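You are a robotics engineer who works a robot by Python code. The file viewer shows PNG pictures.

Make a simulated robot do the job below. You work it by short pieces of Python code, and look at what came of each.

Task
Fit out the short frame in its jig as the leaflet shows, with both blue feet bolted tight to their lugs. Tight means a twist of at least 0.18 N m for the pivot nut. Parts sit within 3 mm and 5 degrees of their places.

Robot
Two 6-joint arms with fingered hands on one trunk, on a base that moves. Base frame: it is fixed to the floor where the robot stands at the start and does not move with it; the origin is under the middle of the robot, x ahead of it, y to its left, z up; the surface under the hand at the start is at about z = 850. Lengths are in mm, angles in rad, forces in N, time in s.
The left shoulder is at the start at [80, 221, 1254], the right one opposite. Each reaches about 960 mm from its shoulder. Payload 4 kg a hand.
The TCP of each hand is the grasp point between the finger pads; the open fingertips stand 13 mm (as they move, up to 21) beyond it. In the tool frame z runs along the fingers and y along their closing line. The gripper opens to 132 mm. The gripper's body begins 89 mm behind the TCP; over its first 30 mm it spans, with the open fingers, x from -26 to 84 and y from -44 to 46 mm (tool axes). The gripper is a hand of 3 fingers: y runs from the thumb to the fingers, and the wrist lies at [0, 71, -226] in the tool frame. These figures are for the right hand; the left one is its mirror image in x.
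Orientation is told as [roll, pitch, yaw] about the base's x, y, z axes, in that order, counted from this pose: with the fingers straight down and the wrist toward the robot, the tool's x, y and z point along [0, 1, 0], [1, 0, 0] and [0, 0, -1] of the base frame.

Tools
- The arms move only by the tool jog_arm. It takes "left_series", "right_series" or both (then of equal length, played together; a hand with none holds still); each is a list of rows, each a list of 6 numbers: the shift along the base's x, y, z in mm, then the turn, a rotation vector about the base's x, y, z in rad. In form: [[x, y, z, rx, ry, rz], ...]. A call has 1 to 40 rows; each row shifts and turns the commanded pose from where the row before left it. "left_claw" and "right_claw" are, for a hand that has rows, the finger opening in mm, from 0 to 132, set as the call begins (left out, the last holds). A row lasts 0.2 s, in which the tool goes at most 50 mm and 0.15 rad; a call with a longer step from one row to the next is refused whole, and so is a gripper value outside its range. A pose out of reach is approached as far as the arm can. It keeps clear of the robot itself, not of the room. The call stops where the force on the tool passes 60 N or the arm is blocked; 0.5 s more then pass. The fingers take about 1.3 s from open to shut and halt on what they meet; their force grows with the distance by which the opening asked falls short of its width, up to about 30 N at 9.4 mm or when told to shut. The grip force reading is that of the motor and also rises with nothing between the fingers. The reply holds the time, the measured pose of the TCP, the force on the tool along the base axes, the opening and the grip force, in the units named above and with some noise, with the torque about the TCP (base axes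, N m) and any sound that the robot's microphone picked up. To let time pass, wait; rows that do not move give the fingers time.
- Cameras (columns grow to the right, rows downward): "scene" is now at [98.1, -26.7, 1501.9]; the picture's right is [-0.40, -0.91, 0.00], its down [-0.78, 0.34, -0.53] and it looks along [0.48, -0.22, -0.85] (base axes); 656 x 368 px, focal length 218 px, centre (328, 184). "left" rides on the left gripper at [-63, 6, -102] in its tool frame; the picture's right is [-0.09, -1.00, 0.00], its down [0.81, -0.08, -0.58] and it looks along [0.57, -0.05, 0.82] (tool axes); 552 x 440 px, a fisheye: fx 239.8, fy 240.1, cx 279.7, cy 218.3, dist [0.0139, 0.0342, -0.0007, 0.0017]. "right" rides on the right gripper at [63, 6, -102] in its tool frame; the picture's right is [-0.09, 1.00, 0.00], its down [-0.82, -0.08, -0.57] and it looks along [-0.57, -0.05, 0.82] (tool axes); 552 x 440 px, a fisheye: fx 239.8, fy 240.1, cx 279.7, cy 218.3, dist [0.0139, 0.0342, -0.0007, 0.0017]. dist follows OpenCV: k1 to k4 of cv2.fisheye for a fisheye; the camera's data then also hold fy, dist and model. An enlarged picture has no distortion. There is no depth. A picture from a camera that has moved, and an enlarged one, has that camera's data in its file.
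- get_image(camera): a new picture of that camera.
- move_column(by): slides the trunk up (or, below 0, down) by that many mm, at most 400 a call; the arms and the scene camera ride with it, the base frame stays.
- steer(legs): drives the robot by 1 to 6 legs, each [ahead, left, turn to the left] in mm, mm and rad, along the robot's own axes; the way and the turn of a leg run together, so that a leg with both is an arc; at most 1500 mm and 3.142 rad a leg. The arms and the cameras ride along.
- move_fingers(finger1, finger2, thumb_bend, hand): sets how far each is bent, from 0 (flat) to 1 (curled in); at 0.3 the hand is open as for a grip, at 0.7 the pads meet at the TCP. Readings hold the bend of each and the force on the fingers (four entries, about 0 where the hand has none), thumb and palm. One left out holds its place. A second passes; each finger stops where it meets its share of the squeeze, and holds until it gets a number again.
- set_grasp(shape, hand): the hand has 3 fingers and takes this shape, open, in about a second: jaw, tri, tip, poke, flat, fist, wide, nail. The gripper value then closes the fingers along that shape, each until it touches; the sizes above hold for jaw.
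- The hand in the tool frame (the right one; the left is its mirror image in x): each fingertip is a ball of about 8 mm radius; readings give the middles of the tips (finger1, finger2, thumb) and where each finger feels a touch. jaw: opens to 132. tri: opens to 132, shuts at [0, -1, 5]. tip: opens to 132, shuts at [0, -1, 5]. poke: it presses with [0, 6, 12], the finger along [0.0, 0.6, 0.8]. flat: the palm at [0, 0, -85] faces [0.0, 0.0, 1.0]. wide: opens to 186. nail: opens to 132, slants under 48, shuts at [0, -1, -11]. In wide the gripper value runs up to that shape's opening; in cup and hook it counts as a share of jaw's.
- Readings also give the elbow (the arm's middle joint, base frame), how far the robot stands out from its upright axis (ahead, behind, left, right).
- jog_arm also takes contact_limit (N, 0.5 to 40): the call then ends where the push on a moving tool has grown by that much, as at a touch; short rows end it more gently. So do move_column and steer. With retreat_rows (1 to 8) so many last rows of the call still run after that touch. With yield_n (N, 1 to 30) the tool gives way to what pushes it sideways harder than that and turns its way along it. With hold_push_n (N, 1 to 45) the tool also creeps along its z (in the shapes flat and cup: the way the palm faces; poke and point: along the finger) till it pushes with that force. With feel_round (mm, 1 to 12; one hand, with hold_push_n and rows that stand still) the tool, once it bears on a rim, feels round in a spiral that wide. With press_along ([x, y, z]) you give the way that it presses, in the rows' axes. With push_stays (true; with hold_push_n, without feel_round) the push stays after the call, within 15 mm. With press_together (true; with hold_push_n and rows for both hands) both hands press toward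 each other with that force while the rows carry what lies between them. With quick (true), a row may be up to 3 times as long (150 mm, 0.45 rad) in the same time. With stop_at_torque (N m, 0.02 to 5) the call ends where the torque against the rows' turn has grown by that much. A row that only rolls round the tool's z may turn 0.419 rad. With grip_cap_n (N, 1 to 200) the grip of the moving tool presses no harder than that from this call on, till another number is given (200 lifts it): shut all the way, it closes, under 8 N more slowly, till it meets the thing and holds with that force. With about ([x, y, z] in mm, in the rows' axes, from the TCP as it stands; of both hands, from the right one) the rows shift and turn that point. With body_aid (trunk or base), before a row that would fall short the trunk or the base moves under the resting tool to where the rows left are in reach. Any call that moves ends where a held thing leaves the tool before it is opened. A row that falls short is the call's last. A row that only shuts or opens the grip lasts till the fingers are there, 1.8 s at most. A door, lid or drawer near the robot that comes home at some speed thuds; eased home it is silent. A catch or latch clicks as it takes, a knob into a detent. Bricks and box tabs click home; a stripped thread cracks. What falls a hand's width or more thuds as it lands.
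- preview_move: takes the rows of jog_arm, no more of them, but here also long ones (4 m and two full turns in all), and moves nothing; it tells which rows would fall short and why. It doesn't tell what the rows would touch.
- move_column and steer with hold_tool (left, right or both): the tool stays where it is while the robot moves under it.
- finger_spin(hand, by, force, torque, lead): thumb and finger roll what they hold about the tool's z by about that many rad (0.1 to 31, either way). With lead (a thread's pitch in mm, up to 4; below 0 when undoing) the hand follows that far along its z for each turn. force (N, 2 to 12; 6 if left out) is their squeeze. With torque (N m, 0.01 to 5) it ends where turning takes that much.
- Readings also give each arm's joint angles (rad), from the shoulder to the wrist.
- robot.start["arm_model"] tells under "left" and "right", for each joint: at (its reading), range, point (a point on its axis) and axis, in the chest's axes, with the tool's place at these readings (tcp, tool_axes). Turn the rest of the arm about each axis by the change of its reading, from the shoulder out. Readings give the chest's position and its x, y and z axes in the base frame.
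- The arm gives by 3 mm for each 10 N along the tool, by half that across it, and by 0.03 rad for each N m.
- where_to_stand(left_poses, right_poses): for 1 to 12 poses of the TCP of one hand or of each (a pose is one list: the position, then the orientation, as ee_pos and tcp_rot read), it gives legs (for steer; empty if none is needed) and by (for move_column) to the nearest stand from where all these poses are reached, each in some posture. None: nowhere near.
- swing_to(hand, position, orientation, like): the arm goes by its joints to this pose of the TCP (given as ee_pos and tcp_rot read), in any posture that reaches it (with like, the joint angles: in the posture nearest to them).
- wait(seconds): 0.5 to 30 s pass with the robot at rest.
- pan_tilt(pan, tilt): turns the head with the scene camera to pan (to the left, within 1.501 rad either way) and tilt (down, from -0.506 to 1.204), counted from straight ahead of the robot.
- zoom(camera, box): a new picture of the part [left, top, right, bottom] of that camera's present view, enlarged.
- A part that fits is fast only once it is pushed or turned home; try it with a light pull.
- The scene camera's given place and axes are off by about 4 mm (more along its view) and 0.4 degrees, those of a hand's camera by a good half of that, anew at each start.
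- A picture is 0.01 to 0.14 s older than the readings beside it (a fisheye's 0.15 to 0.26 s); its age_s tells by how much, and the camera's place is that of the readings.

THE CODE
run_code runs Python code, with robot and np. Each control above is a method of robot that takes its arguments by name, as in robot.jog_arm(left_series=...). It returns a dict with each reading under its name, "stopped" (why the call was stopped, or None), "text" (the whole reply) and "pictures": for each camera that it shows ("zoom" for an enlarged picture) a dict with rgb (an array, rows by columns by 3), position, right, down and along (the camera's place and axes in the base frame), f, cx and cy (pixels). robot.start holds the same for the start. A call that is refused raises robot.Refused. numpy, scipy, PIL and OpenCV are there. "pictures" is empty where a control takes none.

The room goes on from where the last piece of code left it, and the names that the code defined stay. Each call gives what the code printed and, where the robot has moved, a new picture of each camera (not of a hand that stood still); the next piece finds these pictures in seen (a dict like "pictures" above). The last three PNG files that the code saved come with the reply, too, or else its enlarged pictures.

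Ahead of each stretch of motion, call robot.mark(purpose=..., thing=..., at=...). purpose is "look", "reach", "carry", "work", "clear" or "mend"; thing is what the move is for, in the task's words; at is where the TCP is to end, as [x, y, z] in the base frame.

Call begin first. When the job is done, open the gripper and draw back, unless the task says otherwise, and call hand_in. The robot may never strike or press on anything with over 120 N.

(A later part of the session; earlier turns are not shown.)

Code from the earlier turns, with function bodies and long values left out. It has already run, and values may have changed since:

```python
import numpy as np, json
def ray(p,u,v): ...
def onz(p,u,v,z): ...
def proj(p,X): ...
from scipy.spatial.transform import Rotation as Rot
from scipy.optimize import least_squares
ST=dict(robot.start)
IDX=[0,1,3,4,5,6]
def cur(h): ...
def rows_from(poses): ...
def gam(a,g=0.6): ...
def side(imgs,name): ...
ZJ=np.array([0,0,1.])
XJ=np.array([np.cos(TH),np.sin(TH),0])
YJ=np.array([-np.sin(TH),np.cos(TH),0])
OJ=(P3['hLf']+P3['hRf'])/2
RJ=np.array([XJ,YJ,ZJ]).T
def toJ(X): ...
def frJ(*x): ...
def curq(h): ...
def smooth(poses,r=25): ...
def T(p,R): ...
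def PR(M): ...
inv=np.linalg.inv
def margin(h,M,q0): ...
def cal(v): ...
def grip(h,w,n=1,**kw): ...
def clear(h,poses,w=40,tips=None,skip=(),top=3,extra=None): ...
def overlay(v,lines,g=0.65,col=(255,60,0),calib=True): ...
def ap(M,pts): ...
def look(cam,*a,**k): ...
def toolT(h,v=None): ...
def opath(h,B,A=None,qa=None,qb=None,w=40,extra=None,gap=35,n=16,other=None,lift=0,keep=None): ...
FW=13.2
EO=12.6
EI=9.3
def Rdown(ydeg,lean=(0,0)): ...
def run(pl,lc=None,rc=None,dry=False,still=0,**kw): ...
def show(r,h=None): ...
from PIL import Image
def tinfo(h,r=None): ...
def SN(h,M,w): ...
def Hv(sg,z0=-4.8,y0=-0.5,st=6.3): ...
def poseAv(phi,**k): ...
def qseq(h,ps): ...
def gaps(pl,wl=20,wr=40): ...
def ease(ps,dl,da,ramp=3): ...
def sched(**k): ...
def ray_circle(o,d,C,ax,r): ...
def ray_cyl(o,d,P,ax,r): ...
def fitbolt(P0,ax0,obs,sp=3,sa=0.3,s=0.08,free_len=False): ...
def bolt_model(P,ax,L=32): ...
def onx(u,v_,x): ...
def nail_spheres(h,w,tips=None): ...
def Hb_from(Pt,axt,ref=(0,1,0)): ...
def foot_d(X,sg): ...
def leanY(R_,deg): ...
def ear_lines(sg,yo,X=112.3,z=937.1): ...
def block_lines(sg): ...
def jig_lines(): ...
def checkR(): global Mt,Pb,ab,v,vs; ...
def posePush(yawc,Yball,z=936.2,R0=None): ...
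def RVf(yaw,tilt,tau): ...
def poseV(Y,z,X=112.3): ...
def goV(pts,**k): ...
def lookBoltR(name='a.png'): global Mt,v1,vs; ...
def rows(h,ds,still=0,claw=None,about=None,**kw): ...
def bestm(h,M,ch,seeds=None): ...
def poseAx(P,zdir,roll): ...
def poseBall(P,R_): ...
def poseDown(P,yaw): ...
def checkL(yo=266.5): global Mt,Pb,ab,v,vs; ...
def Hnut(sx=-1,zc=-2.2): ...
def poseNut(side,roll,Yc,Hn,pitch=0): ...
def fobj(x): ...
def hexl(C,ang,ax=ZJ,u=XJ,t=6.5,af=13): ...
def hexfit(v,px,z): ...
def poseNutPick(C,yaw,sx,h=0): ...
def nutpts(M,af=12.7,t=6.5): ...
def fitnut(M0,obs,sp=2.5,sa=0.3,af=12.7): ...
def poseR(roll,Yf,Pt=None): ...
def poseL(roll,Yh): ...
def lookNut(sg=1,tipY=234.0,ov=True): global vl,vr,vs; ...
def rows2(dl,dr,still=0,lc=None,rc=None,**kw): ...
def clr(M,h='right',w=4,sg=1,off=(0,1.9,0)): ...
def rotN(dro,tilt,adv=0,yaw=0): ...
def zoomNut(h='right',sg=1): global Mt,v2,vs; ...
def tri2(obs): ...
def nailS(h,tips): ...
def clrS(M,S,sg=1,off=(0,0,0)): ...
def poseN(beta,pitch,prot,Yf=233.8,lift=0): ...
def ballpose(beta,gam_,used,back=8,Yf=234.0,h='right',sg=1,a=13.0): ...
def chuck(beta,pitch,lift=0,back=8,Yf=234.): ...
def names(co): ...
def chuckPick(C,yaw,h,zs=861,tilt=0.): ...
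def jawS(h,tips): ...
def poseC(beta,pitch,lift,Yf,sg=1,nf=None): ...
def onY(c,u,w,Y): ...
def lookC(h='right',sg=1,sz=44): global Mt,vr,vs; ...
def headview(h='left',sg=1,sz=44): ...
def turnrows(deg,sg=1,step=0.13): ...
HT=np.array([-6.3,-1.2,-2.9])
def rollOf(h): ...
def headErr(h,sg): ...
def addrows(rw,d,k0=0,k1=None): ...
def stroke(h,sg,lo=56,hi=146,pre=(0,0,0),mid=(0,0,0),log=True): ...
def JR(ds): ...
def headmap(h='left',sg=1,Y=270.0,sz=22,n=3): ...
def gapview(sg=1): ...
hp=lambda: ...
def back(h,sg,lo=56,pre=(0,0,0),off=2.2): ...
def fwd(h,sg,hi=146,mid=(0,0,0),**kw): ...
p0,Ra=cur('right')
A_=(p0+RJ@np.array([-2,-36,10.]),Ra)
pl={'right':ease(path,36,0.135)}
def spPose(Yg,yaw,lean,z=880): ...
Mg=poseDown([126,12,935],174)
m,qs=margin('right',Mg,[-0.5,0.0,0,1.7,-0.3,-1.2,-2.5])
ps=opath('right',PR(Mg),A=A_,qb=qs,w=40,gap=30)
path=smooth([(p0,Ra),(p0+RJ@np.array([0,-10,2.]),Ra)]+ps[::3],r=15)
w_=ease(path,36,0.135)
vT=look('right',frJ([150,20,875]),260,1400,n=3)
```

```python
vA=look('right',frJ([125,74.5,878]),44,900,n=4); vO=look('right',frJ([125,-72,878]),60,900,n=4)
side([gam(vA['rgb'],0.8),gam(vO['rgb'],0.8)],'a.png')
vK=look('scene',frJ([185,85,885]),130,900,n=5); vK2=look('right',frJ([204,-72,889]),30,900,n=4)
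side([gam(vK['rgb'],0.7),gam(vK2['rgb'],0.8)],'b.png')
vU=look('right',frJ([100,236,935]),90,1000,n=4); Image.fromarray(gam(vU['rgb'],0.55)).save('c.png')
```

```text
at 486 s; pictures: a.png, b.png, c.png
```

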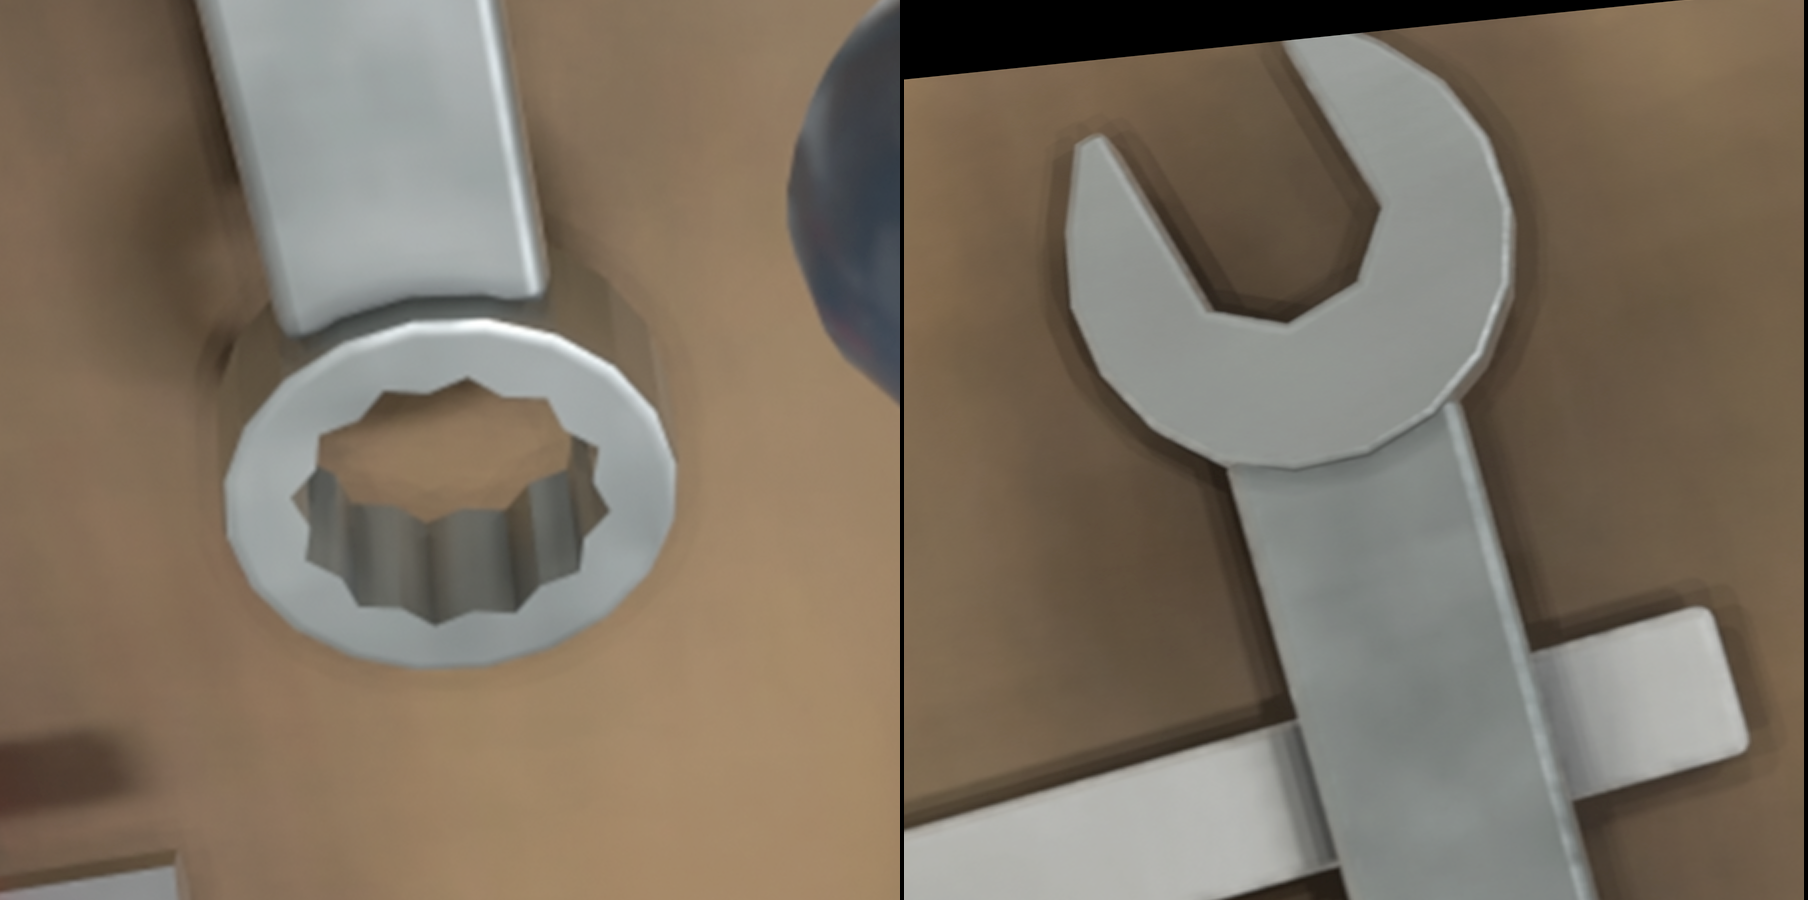

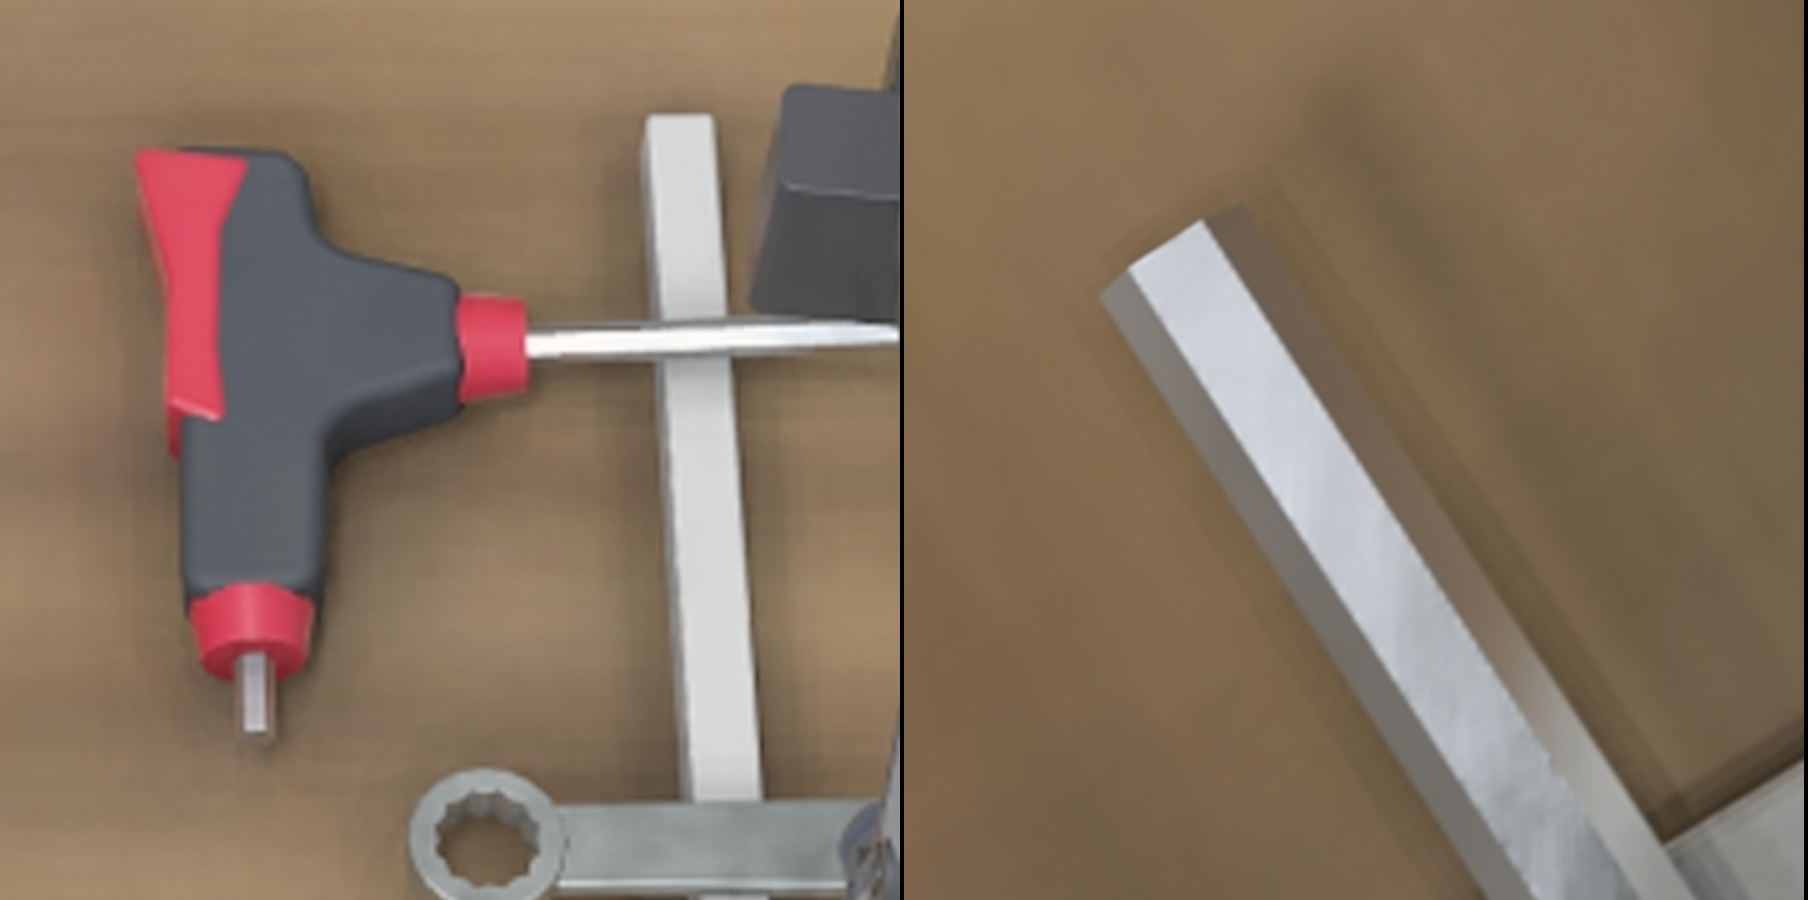

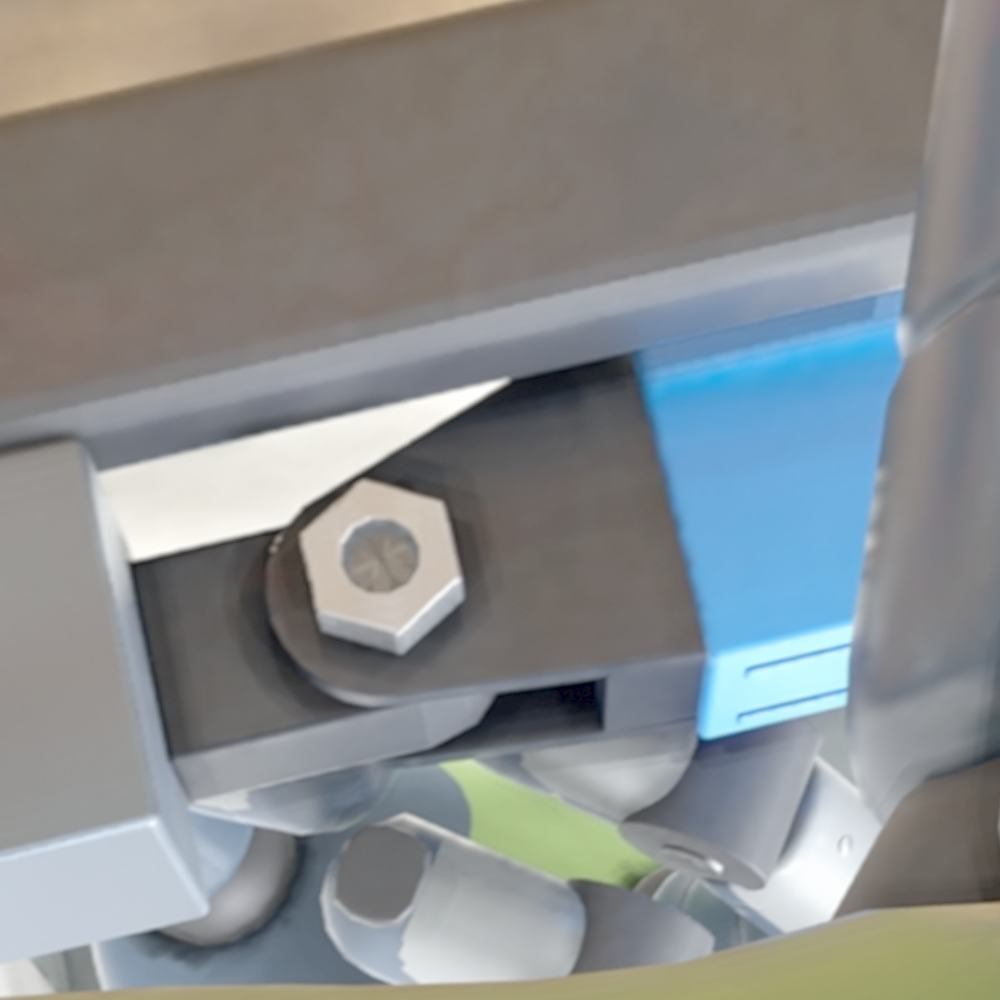

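```python
cA,cO,cK,cT=cal(vA),cal(vO),cal(vK),cal(vT)
X_,e_=tri2([(cA,(450,498)),(cK,(487,839))]); print('ring top',toJ(X_).round(2),e_)
for z in(880,881,882):
    pts=np.array([toJ(onz(cA,u,w,z)) for u,w in[(468,378),(609,510),(435,624),(292,497)]]); C_=pts.mean(0); print(z,C_.round(2),np.linalg.norm(pts-C_,axis=1).round(2))
Pt=onz(cA,435,624,881); print('ring t',min(np.arange(3,12,0.1),key=lambda t:np.linalg.norm(proj(cA,Pt-ZJ*t)-(427,521))))
zt=880.3
J_=np.array([toJ(onz(cO,u-904,w,zt))[:2] for u,w in[(1103,136),(1212,311),(1291,323),(1359,281),(1381,207),(1283,45),(1080,146),(1066,240),(1100,376),(1225,462),(1370,452),(1482,352),(1513,215),(1440,80)]]); print(J_.round(1).tolist())
E1=np.array([toJ(onz(cO,u-904,w,879.3))[:2] for u,w in[(1228,470),(1349,895),(1462,405),(1600,895)]]); print(E1.round(1).tolist())
E2=np.array([toJ(onz(cA,u,w,879.3))[:2] for u,w in[(199,5),(283,325),(502,5),(548,280)]]); print(E2.round(1).tolist())
X_,e_=tri2([(cT,(960,723)),(cK,(768,910))]); 
X_,e_=tri2([(cT,(286,853)),(cK,(712,115))]); print('rail end',toJ(X_).round(1),e_)
X_,e_=tri2([(cT,(303,890)),(cK,(648,116))]); print('rail end',toJ(X_).round(1),e_)
print([toJ(onz(cT,u,w,875)).round(1).tolist() for u,w in[(858,181),(871,249),(60,431),(90,483),(957,723),(967,768)]])
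for phi in(55,75,95,115,135):
    M=poseAx([112.3+68*np.cos(np.radians(phi)),231.5,937.1+68*np.sin(np.radians(phi))],[0,1,0],phi+90)
    print(phi,[(round(m,2),q[IDX].round(2).tolist()) for m,q in[margin('right',M,s_) for s_ in([-0.1,0,0,1.5,-2.3,1.2,-0.3],[-0.1,0,0,1.5,0.8,-1.2,2.6])]])
```

```text
ring top [125.2   75.28 880.08] [0.47, 0.47]
880 [125.63  76.   880.  ] [7.65 7.7  7.67 7.7 ]
881 [125.56  75.18 881.  ] [7.6  7.65 7.63 7.65]
882 [125.48  74.37 882.  ] [7.55 7.6  7.58 7.6 ]
ring t 8.000000000000004
[[136.1, -95.5], [132.2, -82.0], [127.3, -79.7], [122.3, -81.1], [119.6, -85.5], [122.9, -98.0], [137.8, -95.3], [140.4, -89.4], [140.5, -79.9], [133.9, -72.1], [124.6, -70.1], [115.8, -74.3], [111.4, -82.5], [113.5, -92.6]]
[[134.0, -71.7], [133.6, -43.0], [118.0, -71.5], [118.1, -38.8]]
[[132.2, 46.4], [131.7, 64.4], [119.0, 48.9], [119.2, 64.2]]
rail end [243.7  35.5 876.1] [0.47, 0.47]
rail end [243.8  45.  876.2] [0.79, 0.79]
[[106.0, -54.7, 875.0], [105.9, -45.4, 875.0], [245.9, -53.7, 875.0], [245.4, -44.2, 875.0], [105.8, 35.1, 875.0], [105.4, 44.7, 875.0]]
55 [(np.float64(0.46), [-0.15, 0.0, 1.45, -1.98, 0.83, 0.69]), (np.float64(-3.64), [-0.19, 0.06, 1.1, 1.93, -0.74, 3.0])]
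75 [(np.float64(0.39), [-0.17, -0.07, 1.5, -1.66, 0.71, 0.17]), (np.float64(-1.28), [-0.18, -0.06, 1.39, 1.77, -0.7, 3.0])]
95 [(np.float64(0.34), [-0.18, -0.12, 1.48, -1.24, 0.74, -0.45]), (np.float64(0.31), [-0.18, -0.12, 1.48, 1.9, -0.74, 2.69])]
115 [(np.float64(0.32), [-0.19, -0.14, 1.4, -0.93, 0.92, -0.99]), (np.float64(0.32), [-0.19, -0.14, 1.4, 2.21, -0.92, 2.15])]
135 [(np.float64(0.36), [-0.19, -0.1, 1.26, -0.79, 1.2, -1.41]), (np.float64(0.36), [-0.19, -0.1, 1.26, 2.35, -1.2, 1.74])]
at 486 s; pictures: none, as the robot has not moved
```

```python
SP_HOME=poseDown([125.8,-19,882.2],172)
print(margin('right',SP_HOME,curq('right')))
Mc=toolT('right'); pm,Rm_=cur('right')
tgt=(pm+SP_HOME[:3,3]-Mc[:3,3],SP_HOME[:3,:3]@Mc[:3,:3].T@Rm_)
mid=(tgt[0]+np.array([0,0,22.]),tgt[1])
r=run({'right':ease(smooth([(pm,Rm_),mid,tgt],r=15),22,0.1)},rc=27,still=2)
tinfo('right')
Mt=toolT('right'); vG=look('right',ap(Mt,[[0,0,5]])[0],70,900,n=3)
Image.fromarray(overlay(vG,[[frJ([125.8+s*7.5,y,879.4]) for y in(-40,10)] for s in(-1,1)],g=0.75)).save('a.png')
```

```text
(np.float64(0.17517543737149222), array([-0.12, -0.13,  0.  ,  1.8 , -0.2 , -1.01, -2.83]))
 right: 6 rows, ik err 0.0000, margins [1.66 0.33 0.63 2.64 0.84 0.17], end q [-0.13 -0.13  0.    1.81 -0.2  -1.01 -2.83], elbow zmin 1108
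t=487.5 stop=None
 right J[126.1, -18.1, 881.9] F(J)[-0.2, 0.2, -0.4] T(J)[0.02, -0.01, -0.04] w 27.8 gf 0.0 q [-0.13, -0.13, 1.82, -0.2, -1.01, -2.82]
  right J [126.1 -18.1 881.9]  miss(J) [ 0.4  0.5 -0.6] rot miss [ 3.  4. -1.]
  tipsJ [[104.3, -27.5, 877.3], [107.1, -3.4, 878.4], [149.2, -21.4, 878.0]] TCP [126.6 -18.1 882.2]
   [] tips [[12.4, 20.7, 4.9], [-11.8, 21.3, 3.9], [0.0, -22.9, 4.1]] F [0.1, 0.0, 0.0, 0.0, 0.0, 0.0]
at 488 s; pictures: scene, right, a.png
```

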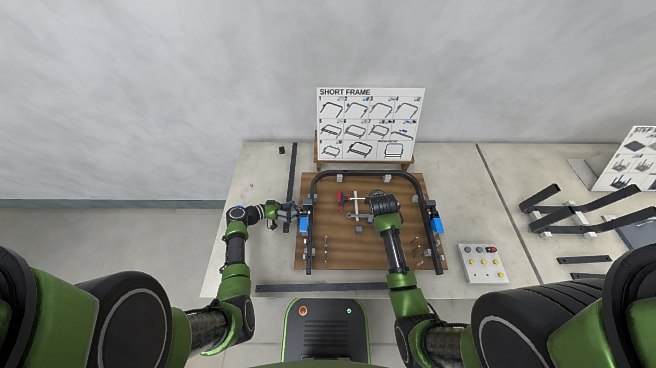

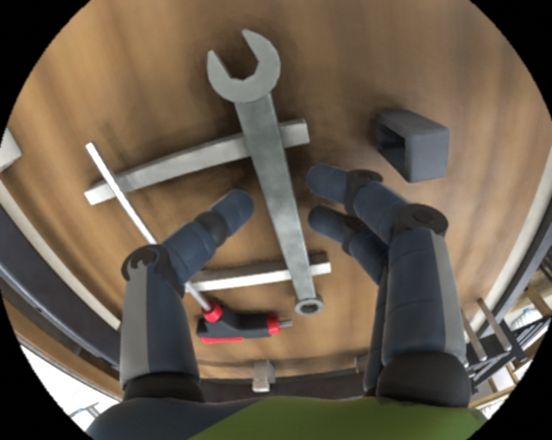

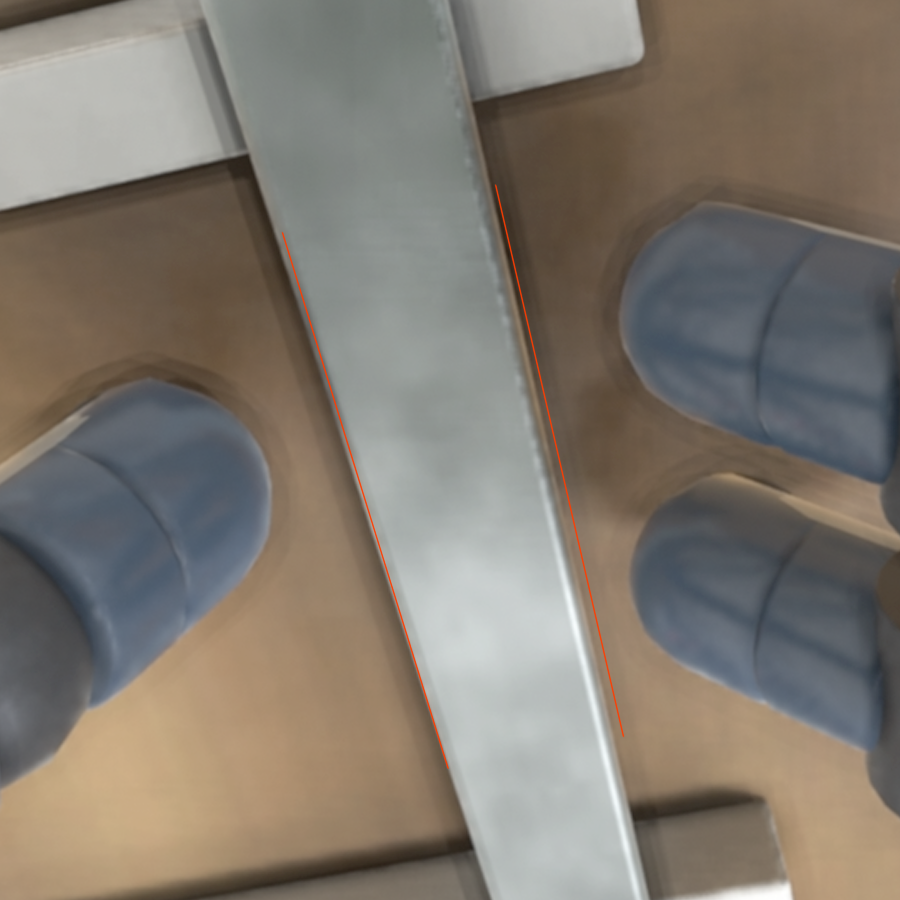

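```python
vO2=look('right',frJ([126,-80,879]),60,900,n=3); Image.fromarray(gam(vO2['rgb'],0.8)).save('a.png')
c2=cal(vO2)
for z in(878,880.3,882.5):
    print(z,[proj(c2,onz(cO,u-904,w,z)).round(0).tolist() for u,w in[(1103,136),(1212,311),(1291,323),(1359,281),(1381,207)]])
```

```text
878 [[226.0, 260.0], [347.0, 437.0], [428.0, 447.0], [494.0, 402.0], [513.0, 324.0]]
880.3 [[225.0, 265.0], [347.0, 444.0], [428.0, 454.0], [495.0, 408.0], [514.0, 331.0]]
882.5 [[224.0, 271.0], [347.0, 451.0], [428.0, 461.0], [496.0, 415.0], [515.0, 337.0]]
at 488 s; pictures: a.png
```

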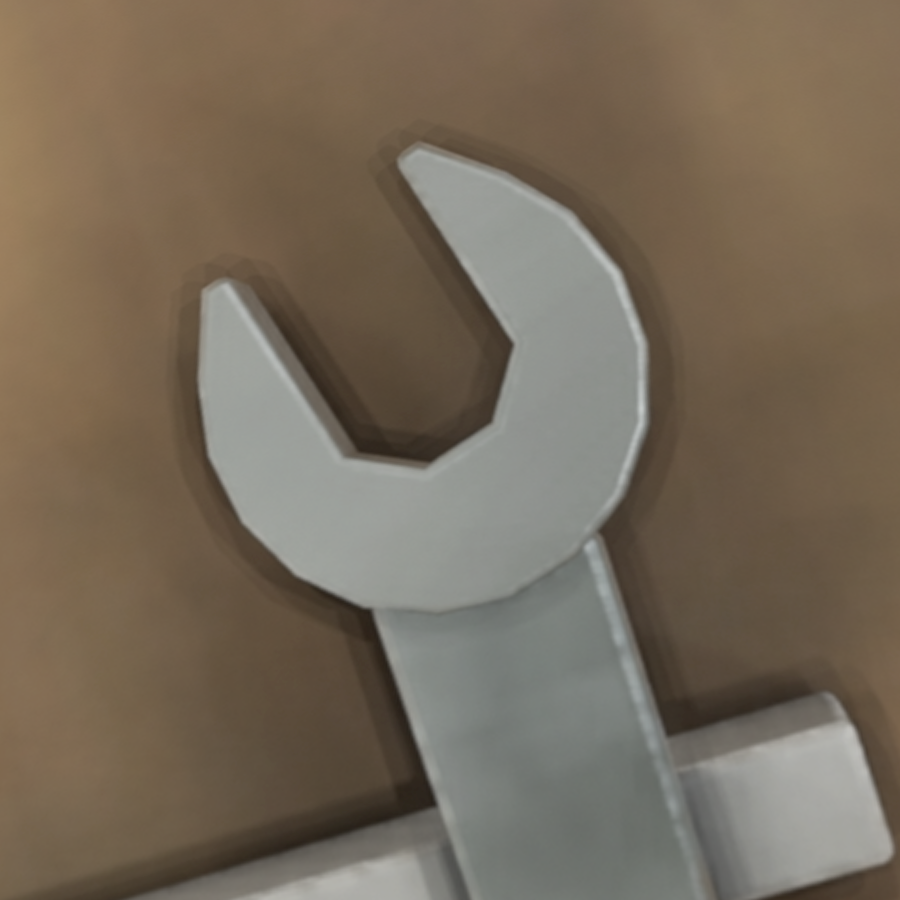

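```python
r=grip('right',0,n=2,grip_cap_n=26); tinfo('right')
SP_GRIP=toolT('right')
robot.mark(purpose='carry',thing='spanner to the left pivot nut',at=frJ([70,231,992]).round(0).tolist())
r=rows('right',[(0,0,5),(0,0,12),(0,0,14)],still=2); tinfo('right')
Mt=toolT('right'); vO2=look('right',ap(Mt,[[62,-8,3]])[0],60,900,n=3); vA=look('right',ap(Mt,[[-93,13,1]])[0],50,900,n=3)
side([gam(vO2['rgb'],0.8),gam(vA['rgb'],0.8)],'a.png')
```

```text
t=489.2 stop=None
 right J[126.2, -18.1, 881.6] F(J)[0.3, 0.2, 0.4] T(J)[0.04, 0.03, 0.01] w 11.6 gf 25.8 q [-0.13, -0.13, 1.82, -0.2, -1.01, -2.82]
  tips [[11.8, 13.2, 4.2], [-12.1, 14.8, 5.2], [0.0, -11.1, 3.4]] forces [13.6, 12.0, 0.1, 0.1, 25.7, 0.0]
  tipsJ [[111.9, -27.9, 877.7], [113.7, -4.0, 876.7], [137.6, -19.7, 878.5]] TCP [126.6 -18.1 881.9]
   ['right_touch: [[11.2, 8.4, 3.9], [-11.9, 10.2, 4.2], [0.5, -5.9, 2.5]]'] tips [[11.8, 13.2, 4.2], [-12.1, 14.8, 5.2], [0.0, -11.1, 3.4]] F [13.6, 12.0, 0.1, 0.1, 25.7, 0.0]
t=490.3 stop=None
 right J[126.6, -18.8, 912.4] F(J)[1.4, 0.3, -0.8] T(J)[0.02, -0.01, -0.01] w 11.5 gf 26.1 q [-0.13, -0.13, 1.9, -0.19, -1.1, -2.84]
  tipsJ [[111.8, -28.5, 908.5], [113.6, -4.6, 907.6], [137.6, -20.3, 909.3]] TCP [126.6 -18.7 912.7]
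   ['right_touch: [[10.3, 7.9, 4.7], [-12.6, 9.7, 4.5], [0.0, -6.2, 3.1]]'] tips [[11.8, 13.2, 4.2], [-12.1, 14.8, 5.2], [0.0, -11.1, 3.4]] F [13.4, 11.9, 0.0, 0.0, 25.1, 0.1]
at 490 s; pictures: scene, right, a.png
```

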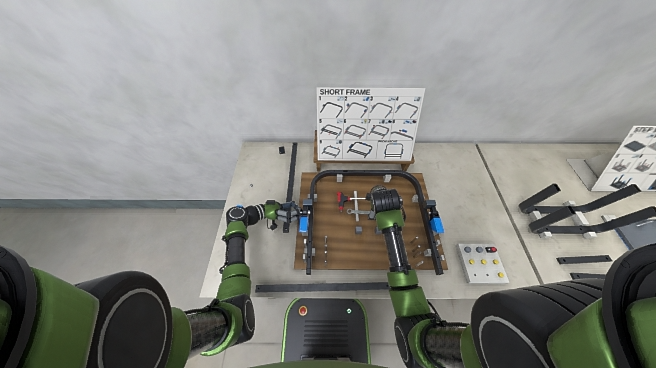

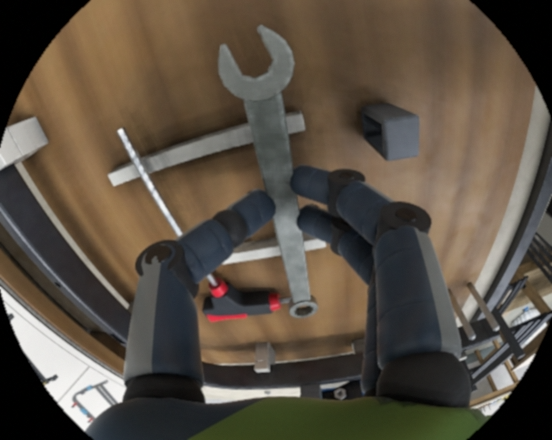

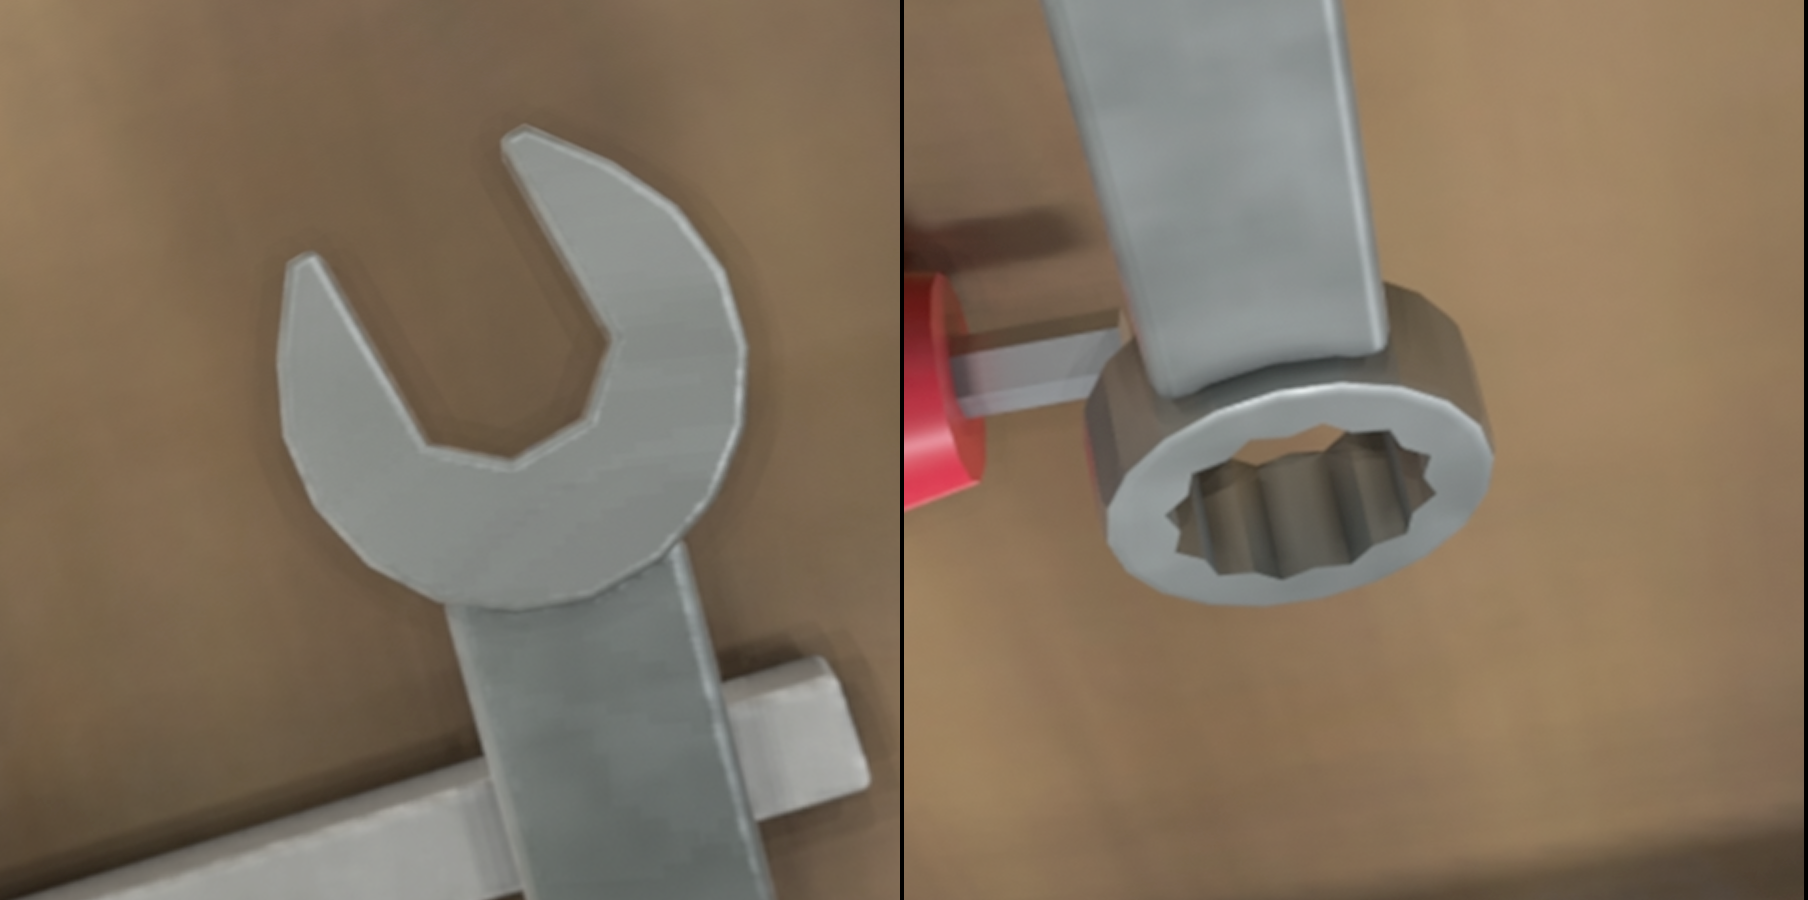

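```python
O_=np.array([126.8,-87.6,877.5])
jawpts=np.array([[136.1,-95.5],[132.2,-82.0],[127.3,-79.7],[122.3,-81.1],[119.6,-85.5],[122.9,-98.0]]); jawpts=np.c_[jawpts,np.full(6,880.3)]-O_
star=np.array([toJ(onz(cA,u,w,881.5)) for u,w in[(292,497),(609,510),(435,624),(468,378)]])-O_
# spanner frame: x = the way the jaw opens, z = down as it lies
ja=np.radians(-74.5); Rs=np.array([[np.cos(ja),np.sin(ja),0],[np.sin(ja),-np.cos(ja),0],[0,0,-1]]).T
JAW=jawpts@Rs; STAR=star@Rs; print(JAW.round(1),STAR.mean(0).round(1),np.linalg.det(Rs))
SPN_REST=T(frJ(O_),RJ@Rs)
def fitpts(M0,obs,sp=3,sa=0.2,s=0.1):
    R_=[(np.array(P_,float),ray(v_,*p_)) for v_,P_,p_ in obs]
    mk=lambda x:M0@T(x[:3],Rot.from_rotvec(x[3:]).as_matrix())
    def f(x):
        M=mk(x); r=[]
        for P_,(o,d) in R_: e=ap(M,[P_])[0]-o; r+=list((e-d*(e@d))/s)
        return np.r_[r,x[:3]/sp,x[3:]/sa]
    q=least_squares(f,np.zeros(6),x_scale=[1,1,1,.02,.02,.02]); print(' res',(np.linalg.norm(q.fun[:-6].reshape(-1,3),axis=1)*s).round(2),'x',q.x.round(3),'sd',np.sqrt(np.diag(np.linalg.inv(q.jac.T@q.jac))).round(3)); return mk(q.x)
c2,c3=cal(vO2),cal(vA)
M0=Mt@inv(SP_GRIP)@SPN_REST
Ms=fitpts(M0,[(c2,JAW[i],p_) for i,p_ in enumerate([(320,257),(427,450),(513,469),(594,420),(614,337)])]+[(c3,STAR[i],p_) for i,p_ in enumerate([(262,516),(531,492),(378,579),(424,425)])])
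Sp_t=inv(Mt)@Ms; print(Sp_t.round(3)); print('shank at x=0',ap(Sp_t,[STAR.mean(0)*[1,1,0]*0.42])[0].round(1))
cU=cal(vU); Pp=np.array([onY(cU,u,w,233.0)[[0,2]] for u,w in[(363,479),(443,502),(463,578),(398,635),(318,613),(300,533)]]); C_=Pp.mean(0); d_=Pp-C_
print('nut',C_.round(2),np.linalg.norm(d_,axis=1).round(1),'corner angle',np.degrees(np.angle(np.exp(6j*np.arctan2(d_[:,1],d_[:,0])).sum())/6).round(1))
```

```text
[[10.1 -6.9 -2.8]
 [-4.  -6.7 -2.8]
 [-7.5 -2.6 -2.8]
 [-7.5  2.6 -2.8]
 [-3.9  6.4 -2.8]
 [ 9.   6.5 -2.8]] [-156.8  -42.2   -4. ] 0.9999999999999999
 res [0.31 0.29 0.38 0.3  0.33 0.08 0.07 0.08 0.2 ] x [-2.71  4.61 -2.67  0.09  0.05  0.07] sd [0.05 0.07 0.49 0.01 0.   0.  ]
[[ 0.94  0.34  0.01 68.12]
 [-0.34  0.94 -0.1  -4.68]
 [-0.05  0.09  0.99  1.51]
 [ 0.    0.    0.    1.  ]]
shank at x=0 [0.2 1.  3. ]
nut [111.54 937.25] [7.5 7.4 7.6 7.5 7.5 7.5] corner angle -30.0
at 490 s; pictures: none, as the robot has not moved
```

```python
def spFrame(psi,out,Y,sg=1,ax=(111.8,937.1),flip=1):
    a=np.radians(psi); u=np.array([np.cos(a),0,np.sin(a)]); z=np.array([0,sg*flip,0.]); x=-u
    return T(frJ(np.array([ax[0],sg*Y,ax[1]])+u*out),RJ@np.array([x,np.cross(z,x),z]).T)
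def spTool(*a,**k): return spFrame(*a,**k)@inv(Sp_t)
SPS=np.array([[x,x*42.2/156.8,0,r_] for x,r_ in((-2,15),(-25,8),(-45,8),(-90,7),(-110,7),(-130,7),(-156.8,11))]); SPS[:,:3]=ap(Sp_t,SPS[:,:3])
Sj=jawS('right',ST['right_fingertips']); Sj[[0,14,28],3]+=2.5
qf=[-0.19,-0.1,0,1.26,-0.79,1.2,-1.41]
for psi,out in((150,22),(150,0),(120,0),(90,0),(75,0),(90,20),(120,20)):
    M=spTool(psi,out,235.7); m,q=margin('right',M,qf); print(psi,out,round(m,2),q[IDX].round(2),clrS(M,Sj)[0].round(1),round(clrS(M,Sj)[1]))
Mg=spTool(150,24,222); m,qs=margin('right',Mg,qf)
Mpre=spTool(150,34,195)
ps=opath('right',PR(Mpre),qb=qs,w=12,gap=35,extra=SPS,lift=30)
path=smooth(ps[::3]+[PR(Mg)],r=20)
plR=ease(path,45,0.135); print(len(plR),clear('right',plR,w=12,extra=SPS))
for p,R_ in plR[::2]: print(toJ(p).round(0),toJ(ap(T(p,R_),SPS[[0,-1],:3])[0]).round(0),toJ(ap(T(p,R_),SPS[[0,-1],:3])[1]).round(0))
print(run({'right':plR},dry=True))
```

```text
150 22 0.31 [-0.18 -0.15  1.4  -0.95  1.14 -1.2 ] [18.2 35.2 42.2] 906
150 0 0.37 [-0.17 -0.09  1.3  -0.94  1.17 -1.22] [ 7.5 24.2 31.3] 895
120 0 0.37 [-0.16 -0.09  1.42 -1.22  0.88 -0.54] [27.9 51.  43.4] 918
90 0 0.45 [-0.14 -0.01  1.42 -1.67  0.84  0.24] [33.8 52.9 27. ] 917
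75 0 0.5 [-0.13  0.04  1.37 -1.85  0.9   0.57] [26.  45.9 16.4] 917
90 20 0.44 [-0.14 -0.02  1.49 -1.72  0.85  0.32] [51.9 72.4 45.9] 937
120 20 0.33 [-0.16 -0.13  1.52 -1.26  0.86 -0.48] [45.1 68.3 62. ] 935
 clear right [('key', (2.0, 0, 59)), ('footL', (3.6, 20, 53)), ('earL', (3.6, 20, 53))]
21 2.0
[127. -19. 912.] [122. -85. 911.] [131.  75. 907.]
[129.  -6. 929.] [124. -72. 926.] [135.  88. 927.]
[138.  24. 957.] [133. -42. 948.] [144. 117. 963.]
[151.  61. 976.] [151.  -2. 956.] [152. 153. 996.]
[160.  97. 985.] [169.  38. 956.] [ 150.  184. 1020.]
[157. 130. 993.] [178.  79. 956.] [ 132.  207. 1040.]
[ 137.  155. 1000.] [169. 116. 957.] [  94.  218. 1056.]
[ 107.  173. 1005.] [147. 147. 960.] [  50.  217. 1066.]
[  70.  185. 1007.] [116. 174. 960.] [   5.  208. 1070.]
[  40.  192. 1004.] [ 86. 193. 956.] [ -27.  198. 1069.]
[ 44. 219. 998.] [ 90. 222. 951.] [ -24.  222. 1064.]
 right: 20 rows, ik err 0.0000, margins [1.58 0.12 0.51 1.85 0.8  0.16], end q [-0.13 -0.17  0.    1.41 -0.97  1.17 -1.17], elbow zmin 1108
every row is in reach
True
at 490 s; pictures: scene
```

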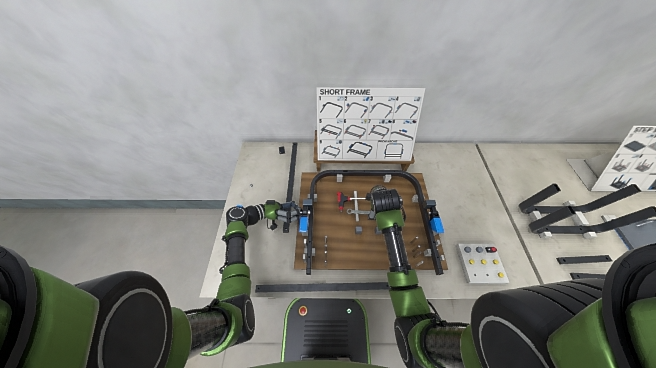

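```python
def arcposes(h,C,deg,n,shift=(0,0,0)):
    p,R_=cur(h); out=[]
    for s in np.linspace(0,1,n+1):
        u=s*s*(3-2*s); D=Rot.from_rotvec(-YJ*np.radians(deg)*u).as_matrix(); out.append((C+D@(p-C)+RJ@np.array(shift,float)*min(1,s*5),D@R_))
    return out
hp=ap(T(*cur('left')),[HT])[0]
plL=arcposes('left',hp,56-rollOf('left'),17,shift=(0,1.6,0))
r=run(sched(left=(plL,1),right=(plR,0)),lc=9,still=2)
Mt=toolT('right'); print('jaw',toJ(ap(Mt,[Sp_t[:3,3]])[0]).round(1),headErr('left',1).round(1))
vs=look('scene',frJ([92,238,945]),100,900,n=6); vr=look('right',frJ([102,232,942]),70,900,n=3)
def jawlines(M): return [ap(M,JAW),ap(M,JAW*[1,1,-1])]
side([overlay(vr,jawlines(Mt@Sp_t),g=0.55),overlay(vs,jawlines(Mt@Sp_t),g=0.55)],'a.png')
```

```text
left: 20 rows, ik err 0.0000, margins [1.58 0.44 0.96 1.61 0.09 0.21], end q [ 0.22  0.27  0.    0.99  0.78 -1.92 -1.51], elbow zmin 1110
 right: 20 rows, ik err 0.0000, margins [1.58 0.12 0.51 1.85 0.8  0.16], end q [-0.13 -0.17  0.    1.41 -0.97  1.17 -1.17], elbow zmin 1108
t=494.9 stop=None
 left J[118.8, 267.2, 935.7] F(J)[0.7, 0.4, 0.9] T(J)[-0.0, -0.05, -0.01] w 9.0 gf 0.1 q [0.23, 0.25, 1.02, 0.79, -1.93, -1.5]
 right J[43.7, 220.2, 998.2] F(J)[0.1, -0.2, 0.0] T(J)[-0.01, 0.03, 0.02] w 11.0 gf 25.9 q [-0.14, -0.18, 1.43, -0.97, 1.17, -1.17]
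  left J [118.8 267.2 935.7]  miss(J) [-0.2  1.9 -0.6] rot miss [0. 0. 7.]
  right J [ 43.7 220.2 998.2]  miss(J) [ 0.   1.1 -0.1] rot miss [-3. -1. -2.]
jaw [ 91.5 222.4 949.1] [-0.6 -2.6 -1.3]
at 495 s; pictures: scene, right, left, a.png
```

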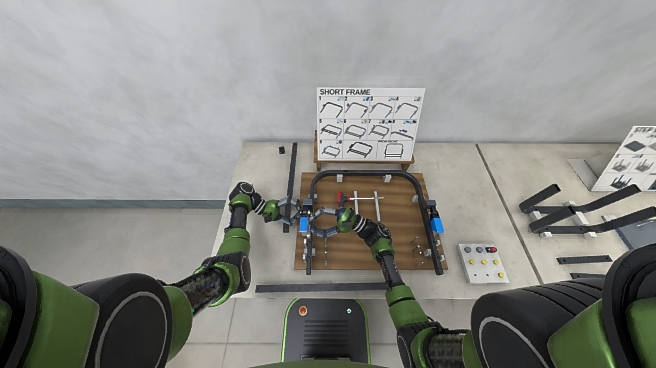

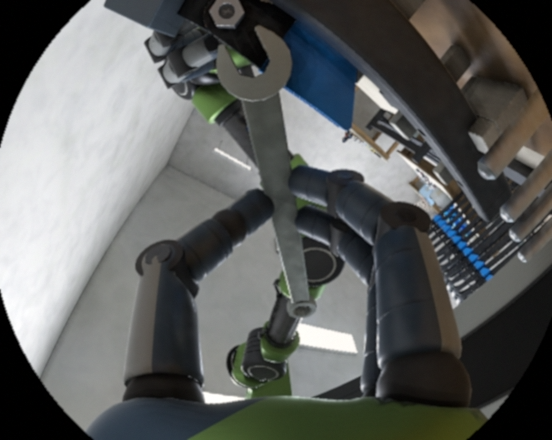

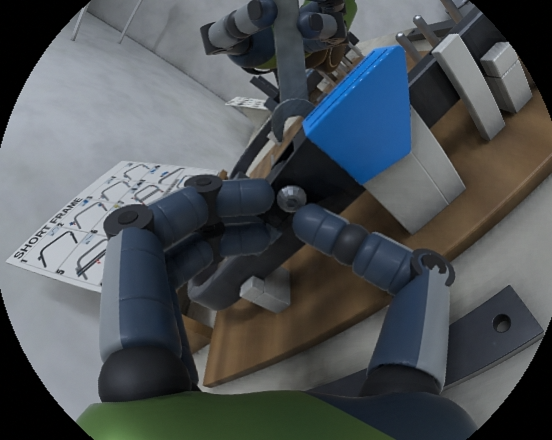

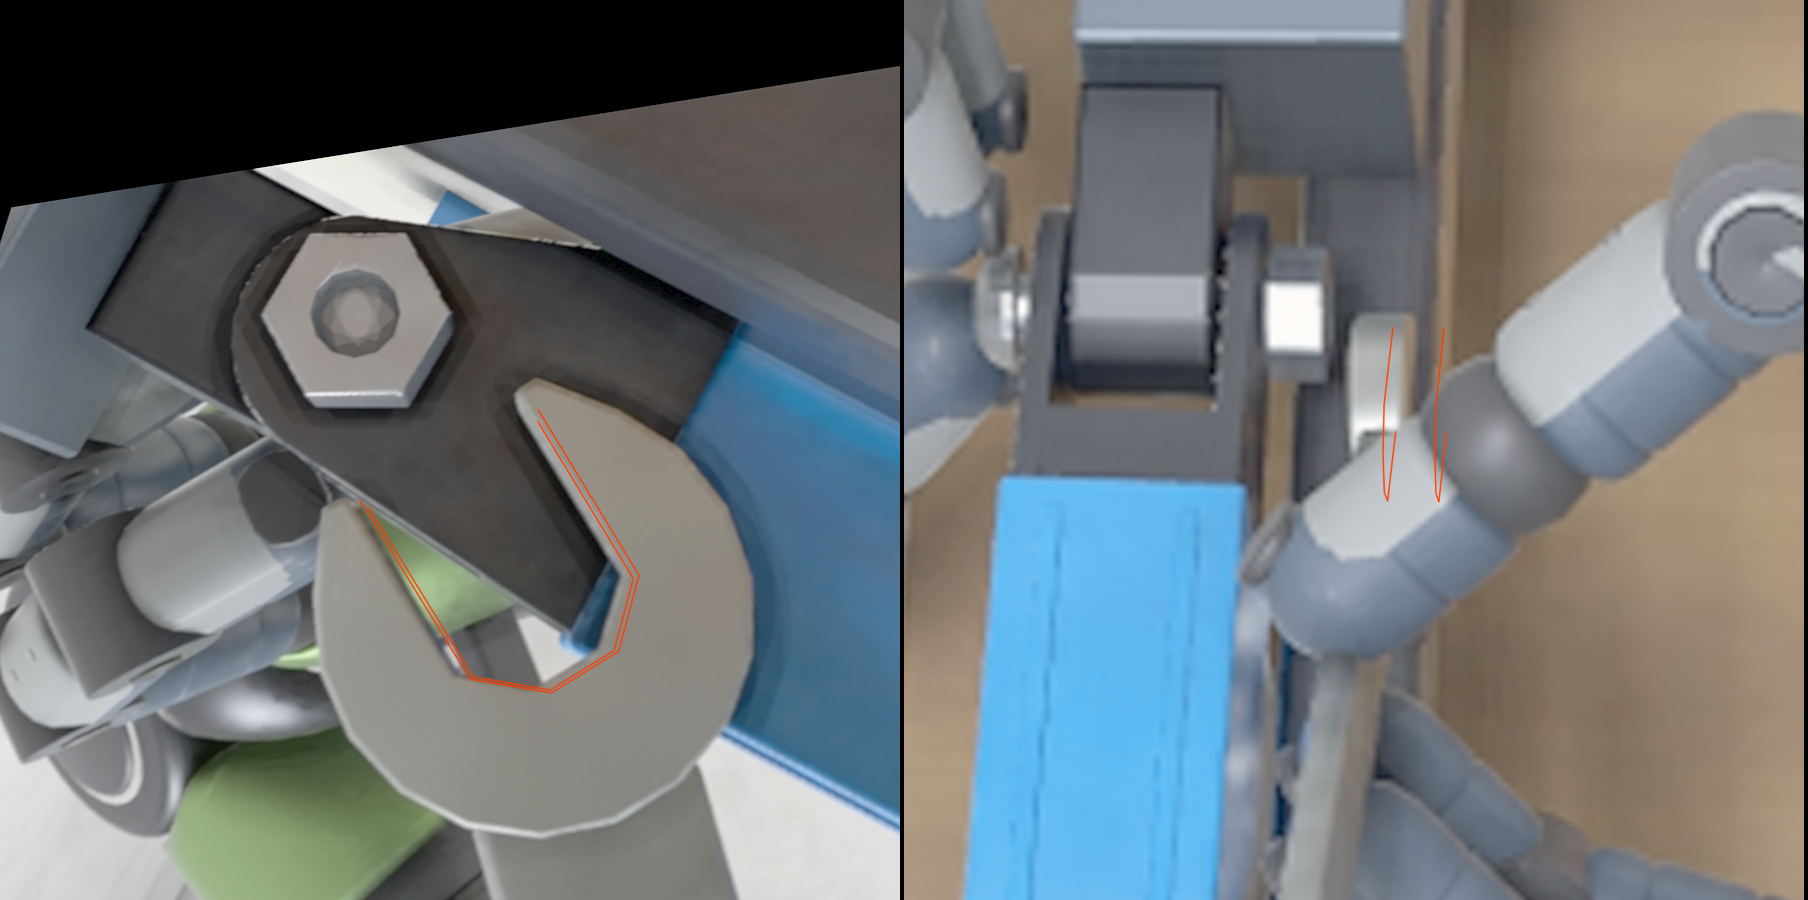

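```python
v=look('scene',frJ([112,240,930]),160,900,n=4); vl=look('left',frJ([62,262,925]),120,900,n=3)
side([gam(v['rgb'],0.6),gam(vl['rgb'],0.6)],'a.png')
vA=look('right',ap(Mt,[[-93,13,1]])[0],50,900,n=3); vs2=look('scene',toJ(ap(Mt,[[-50,8,3]])[0])@RJ.T+OJ,130,900,n=4)
side([gam(vA['rgb'],0.6),gam(vs2['rgb'],0.6)],'b.png')
print(FW,EI,EO)
```

```text
13.2 9.3 12.6
at 495 s; pictures: a.png, b.png
```

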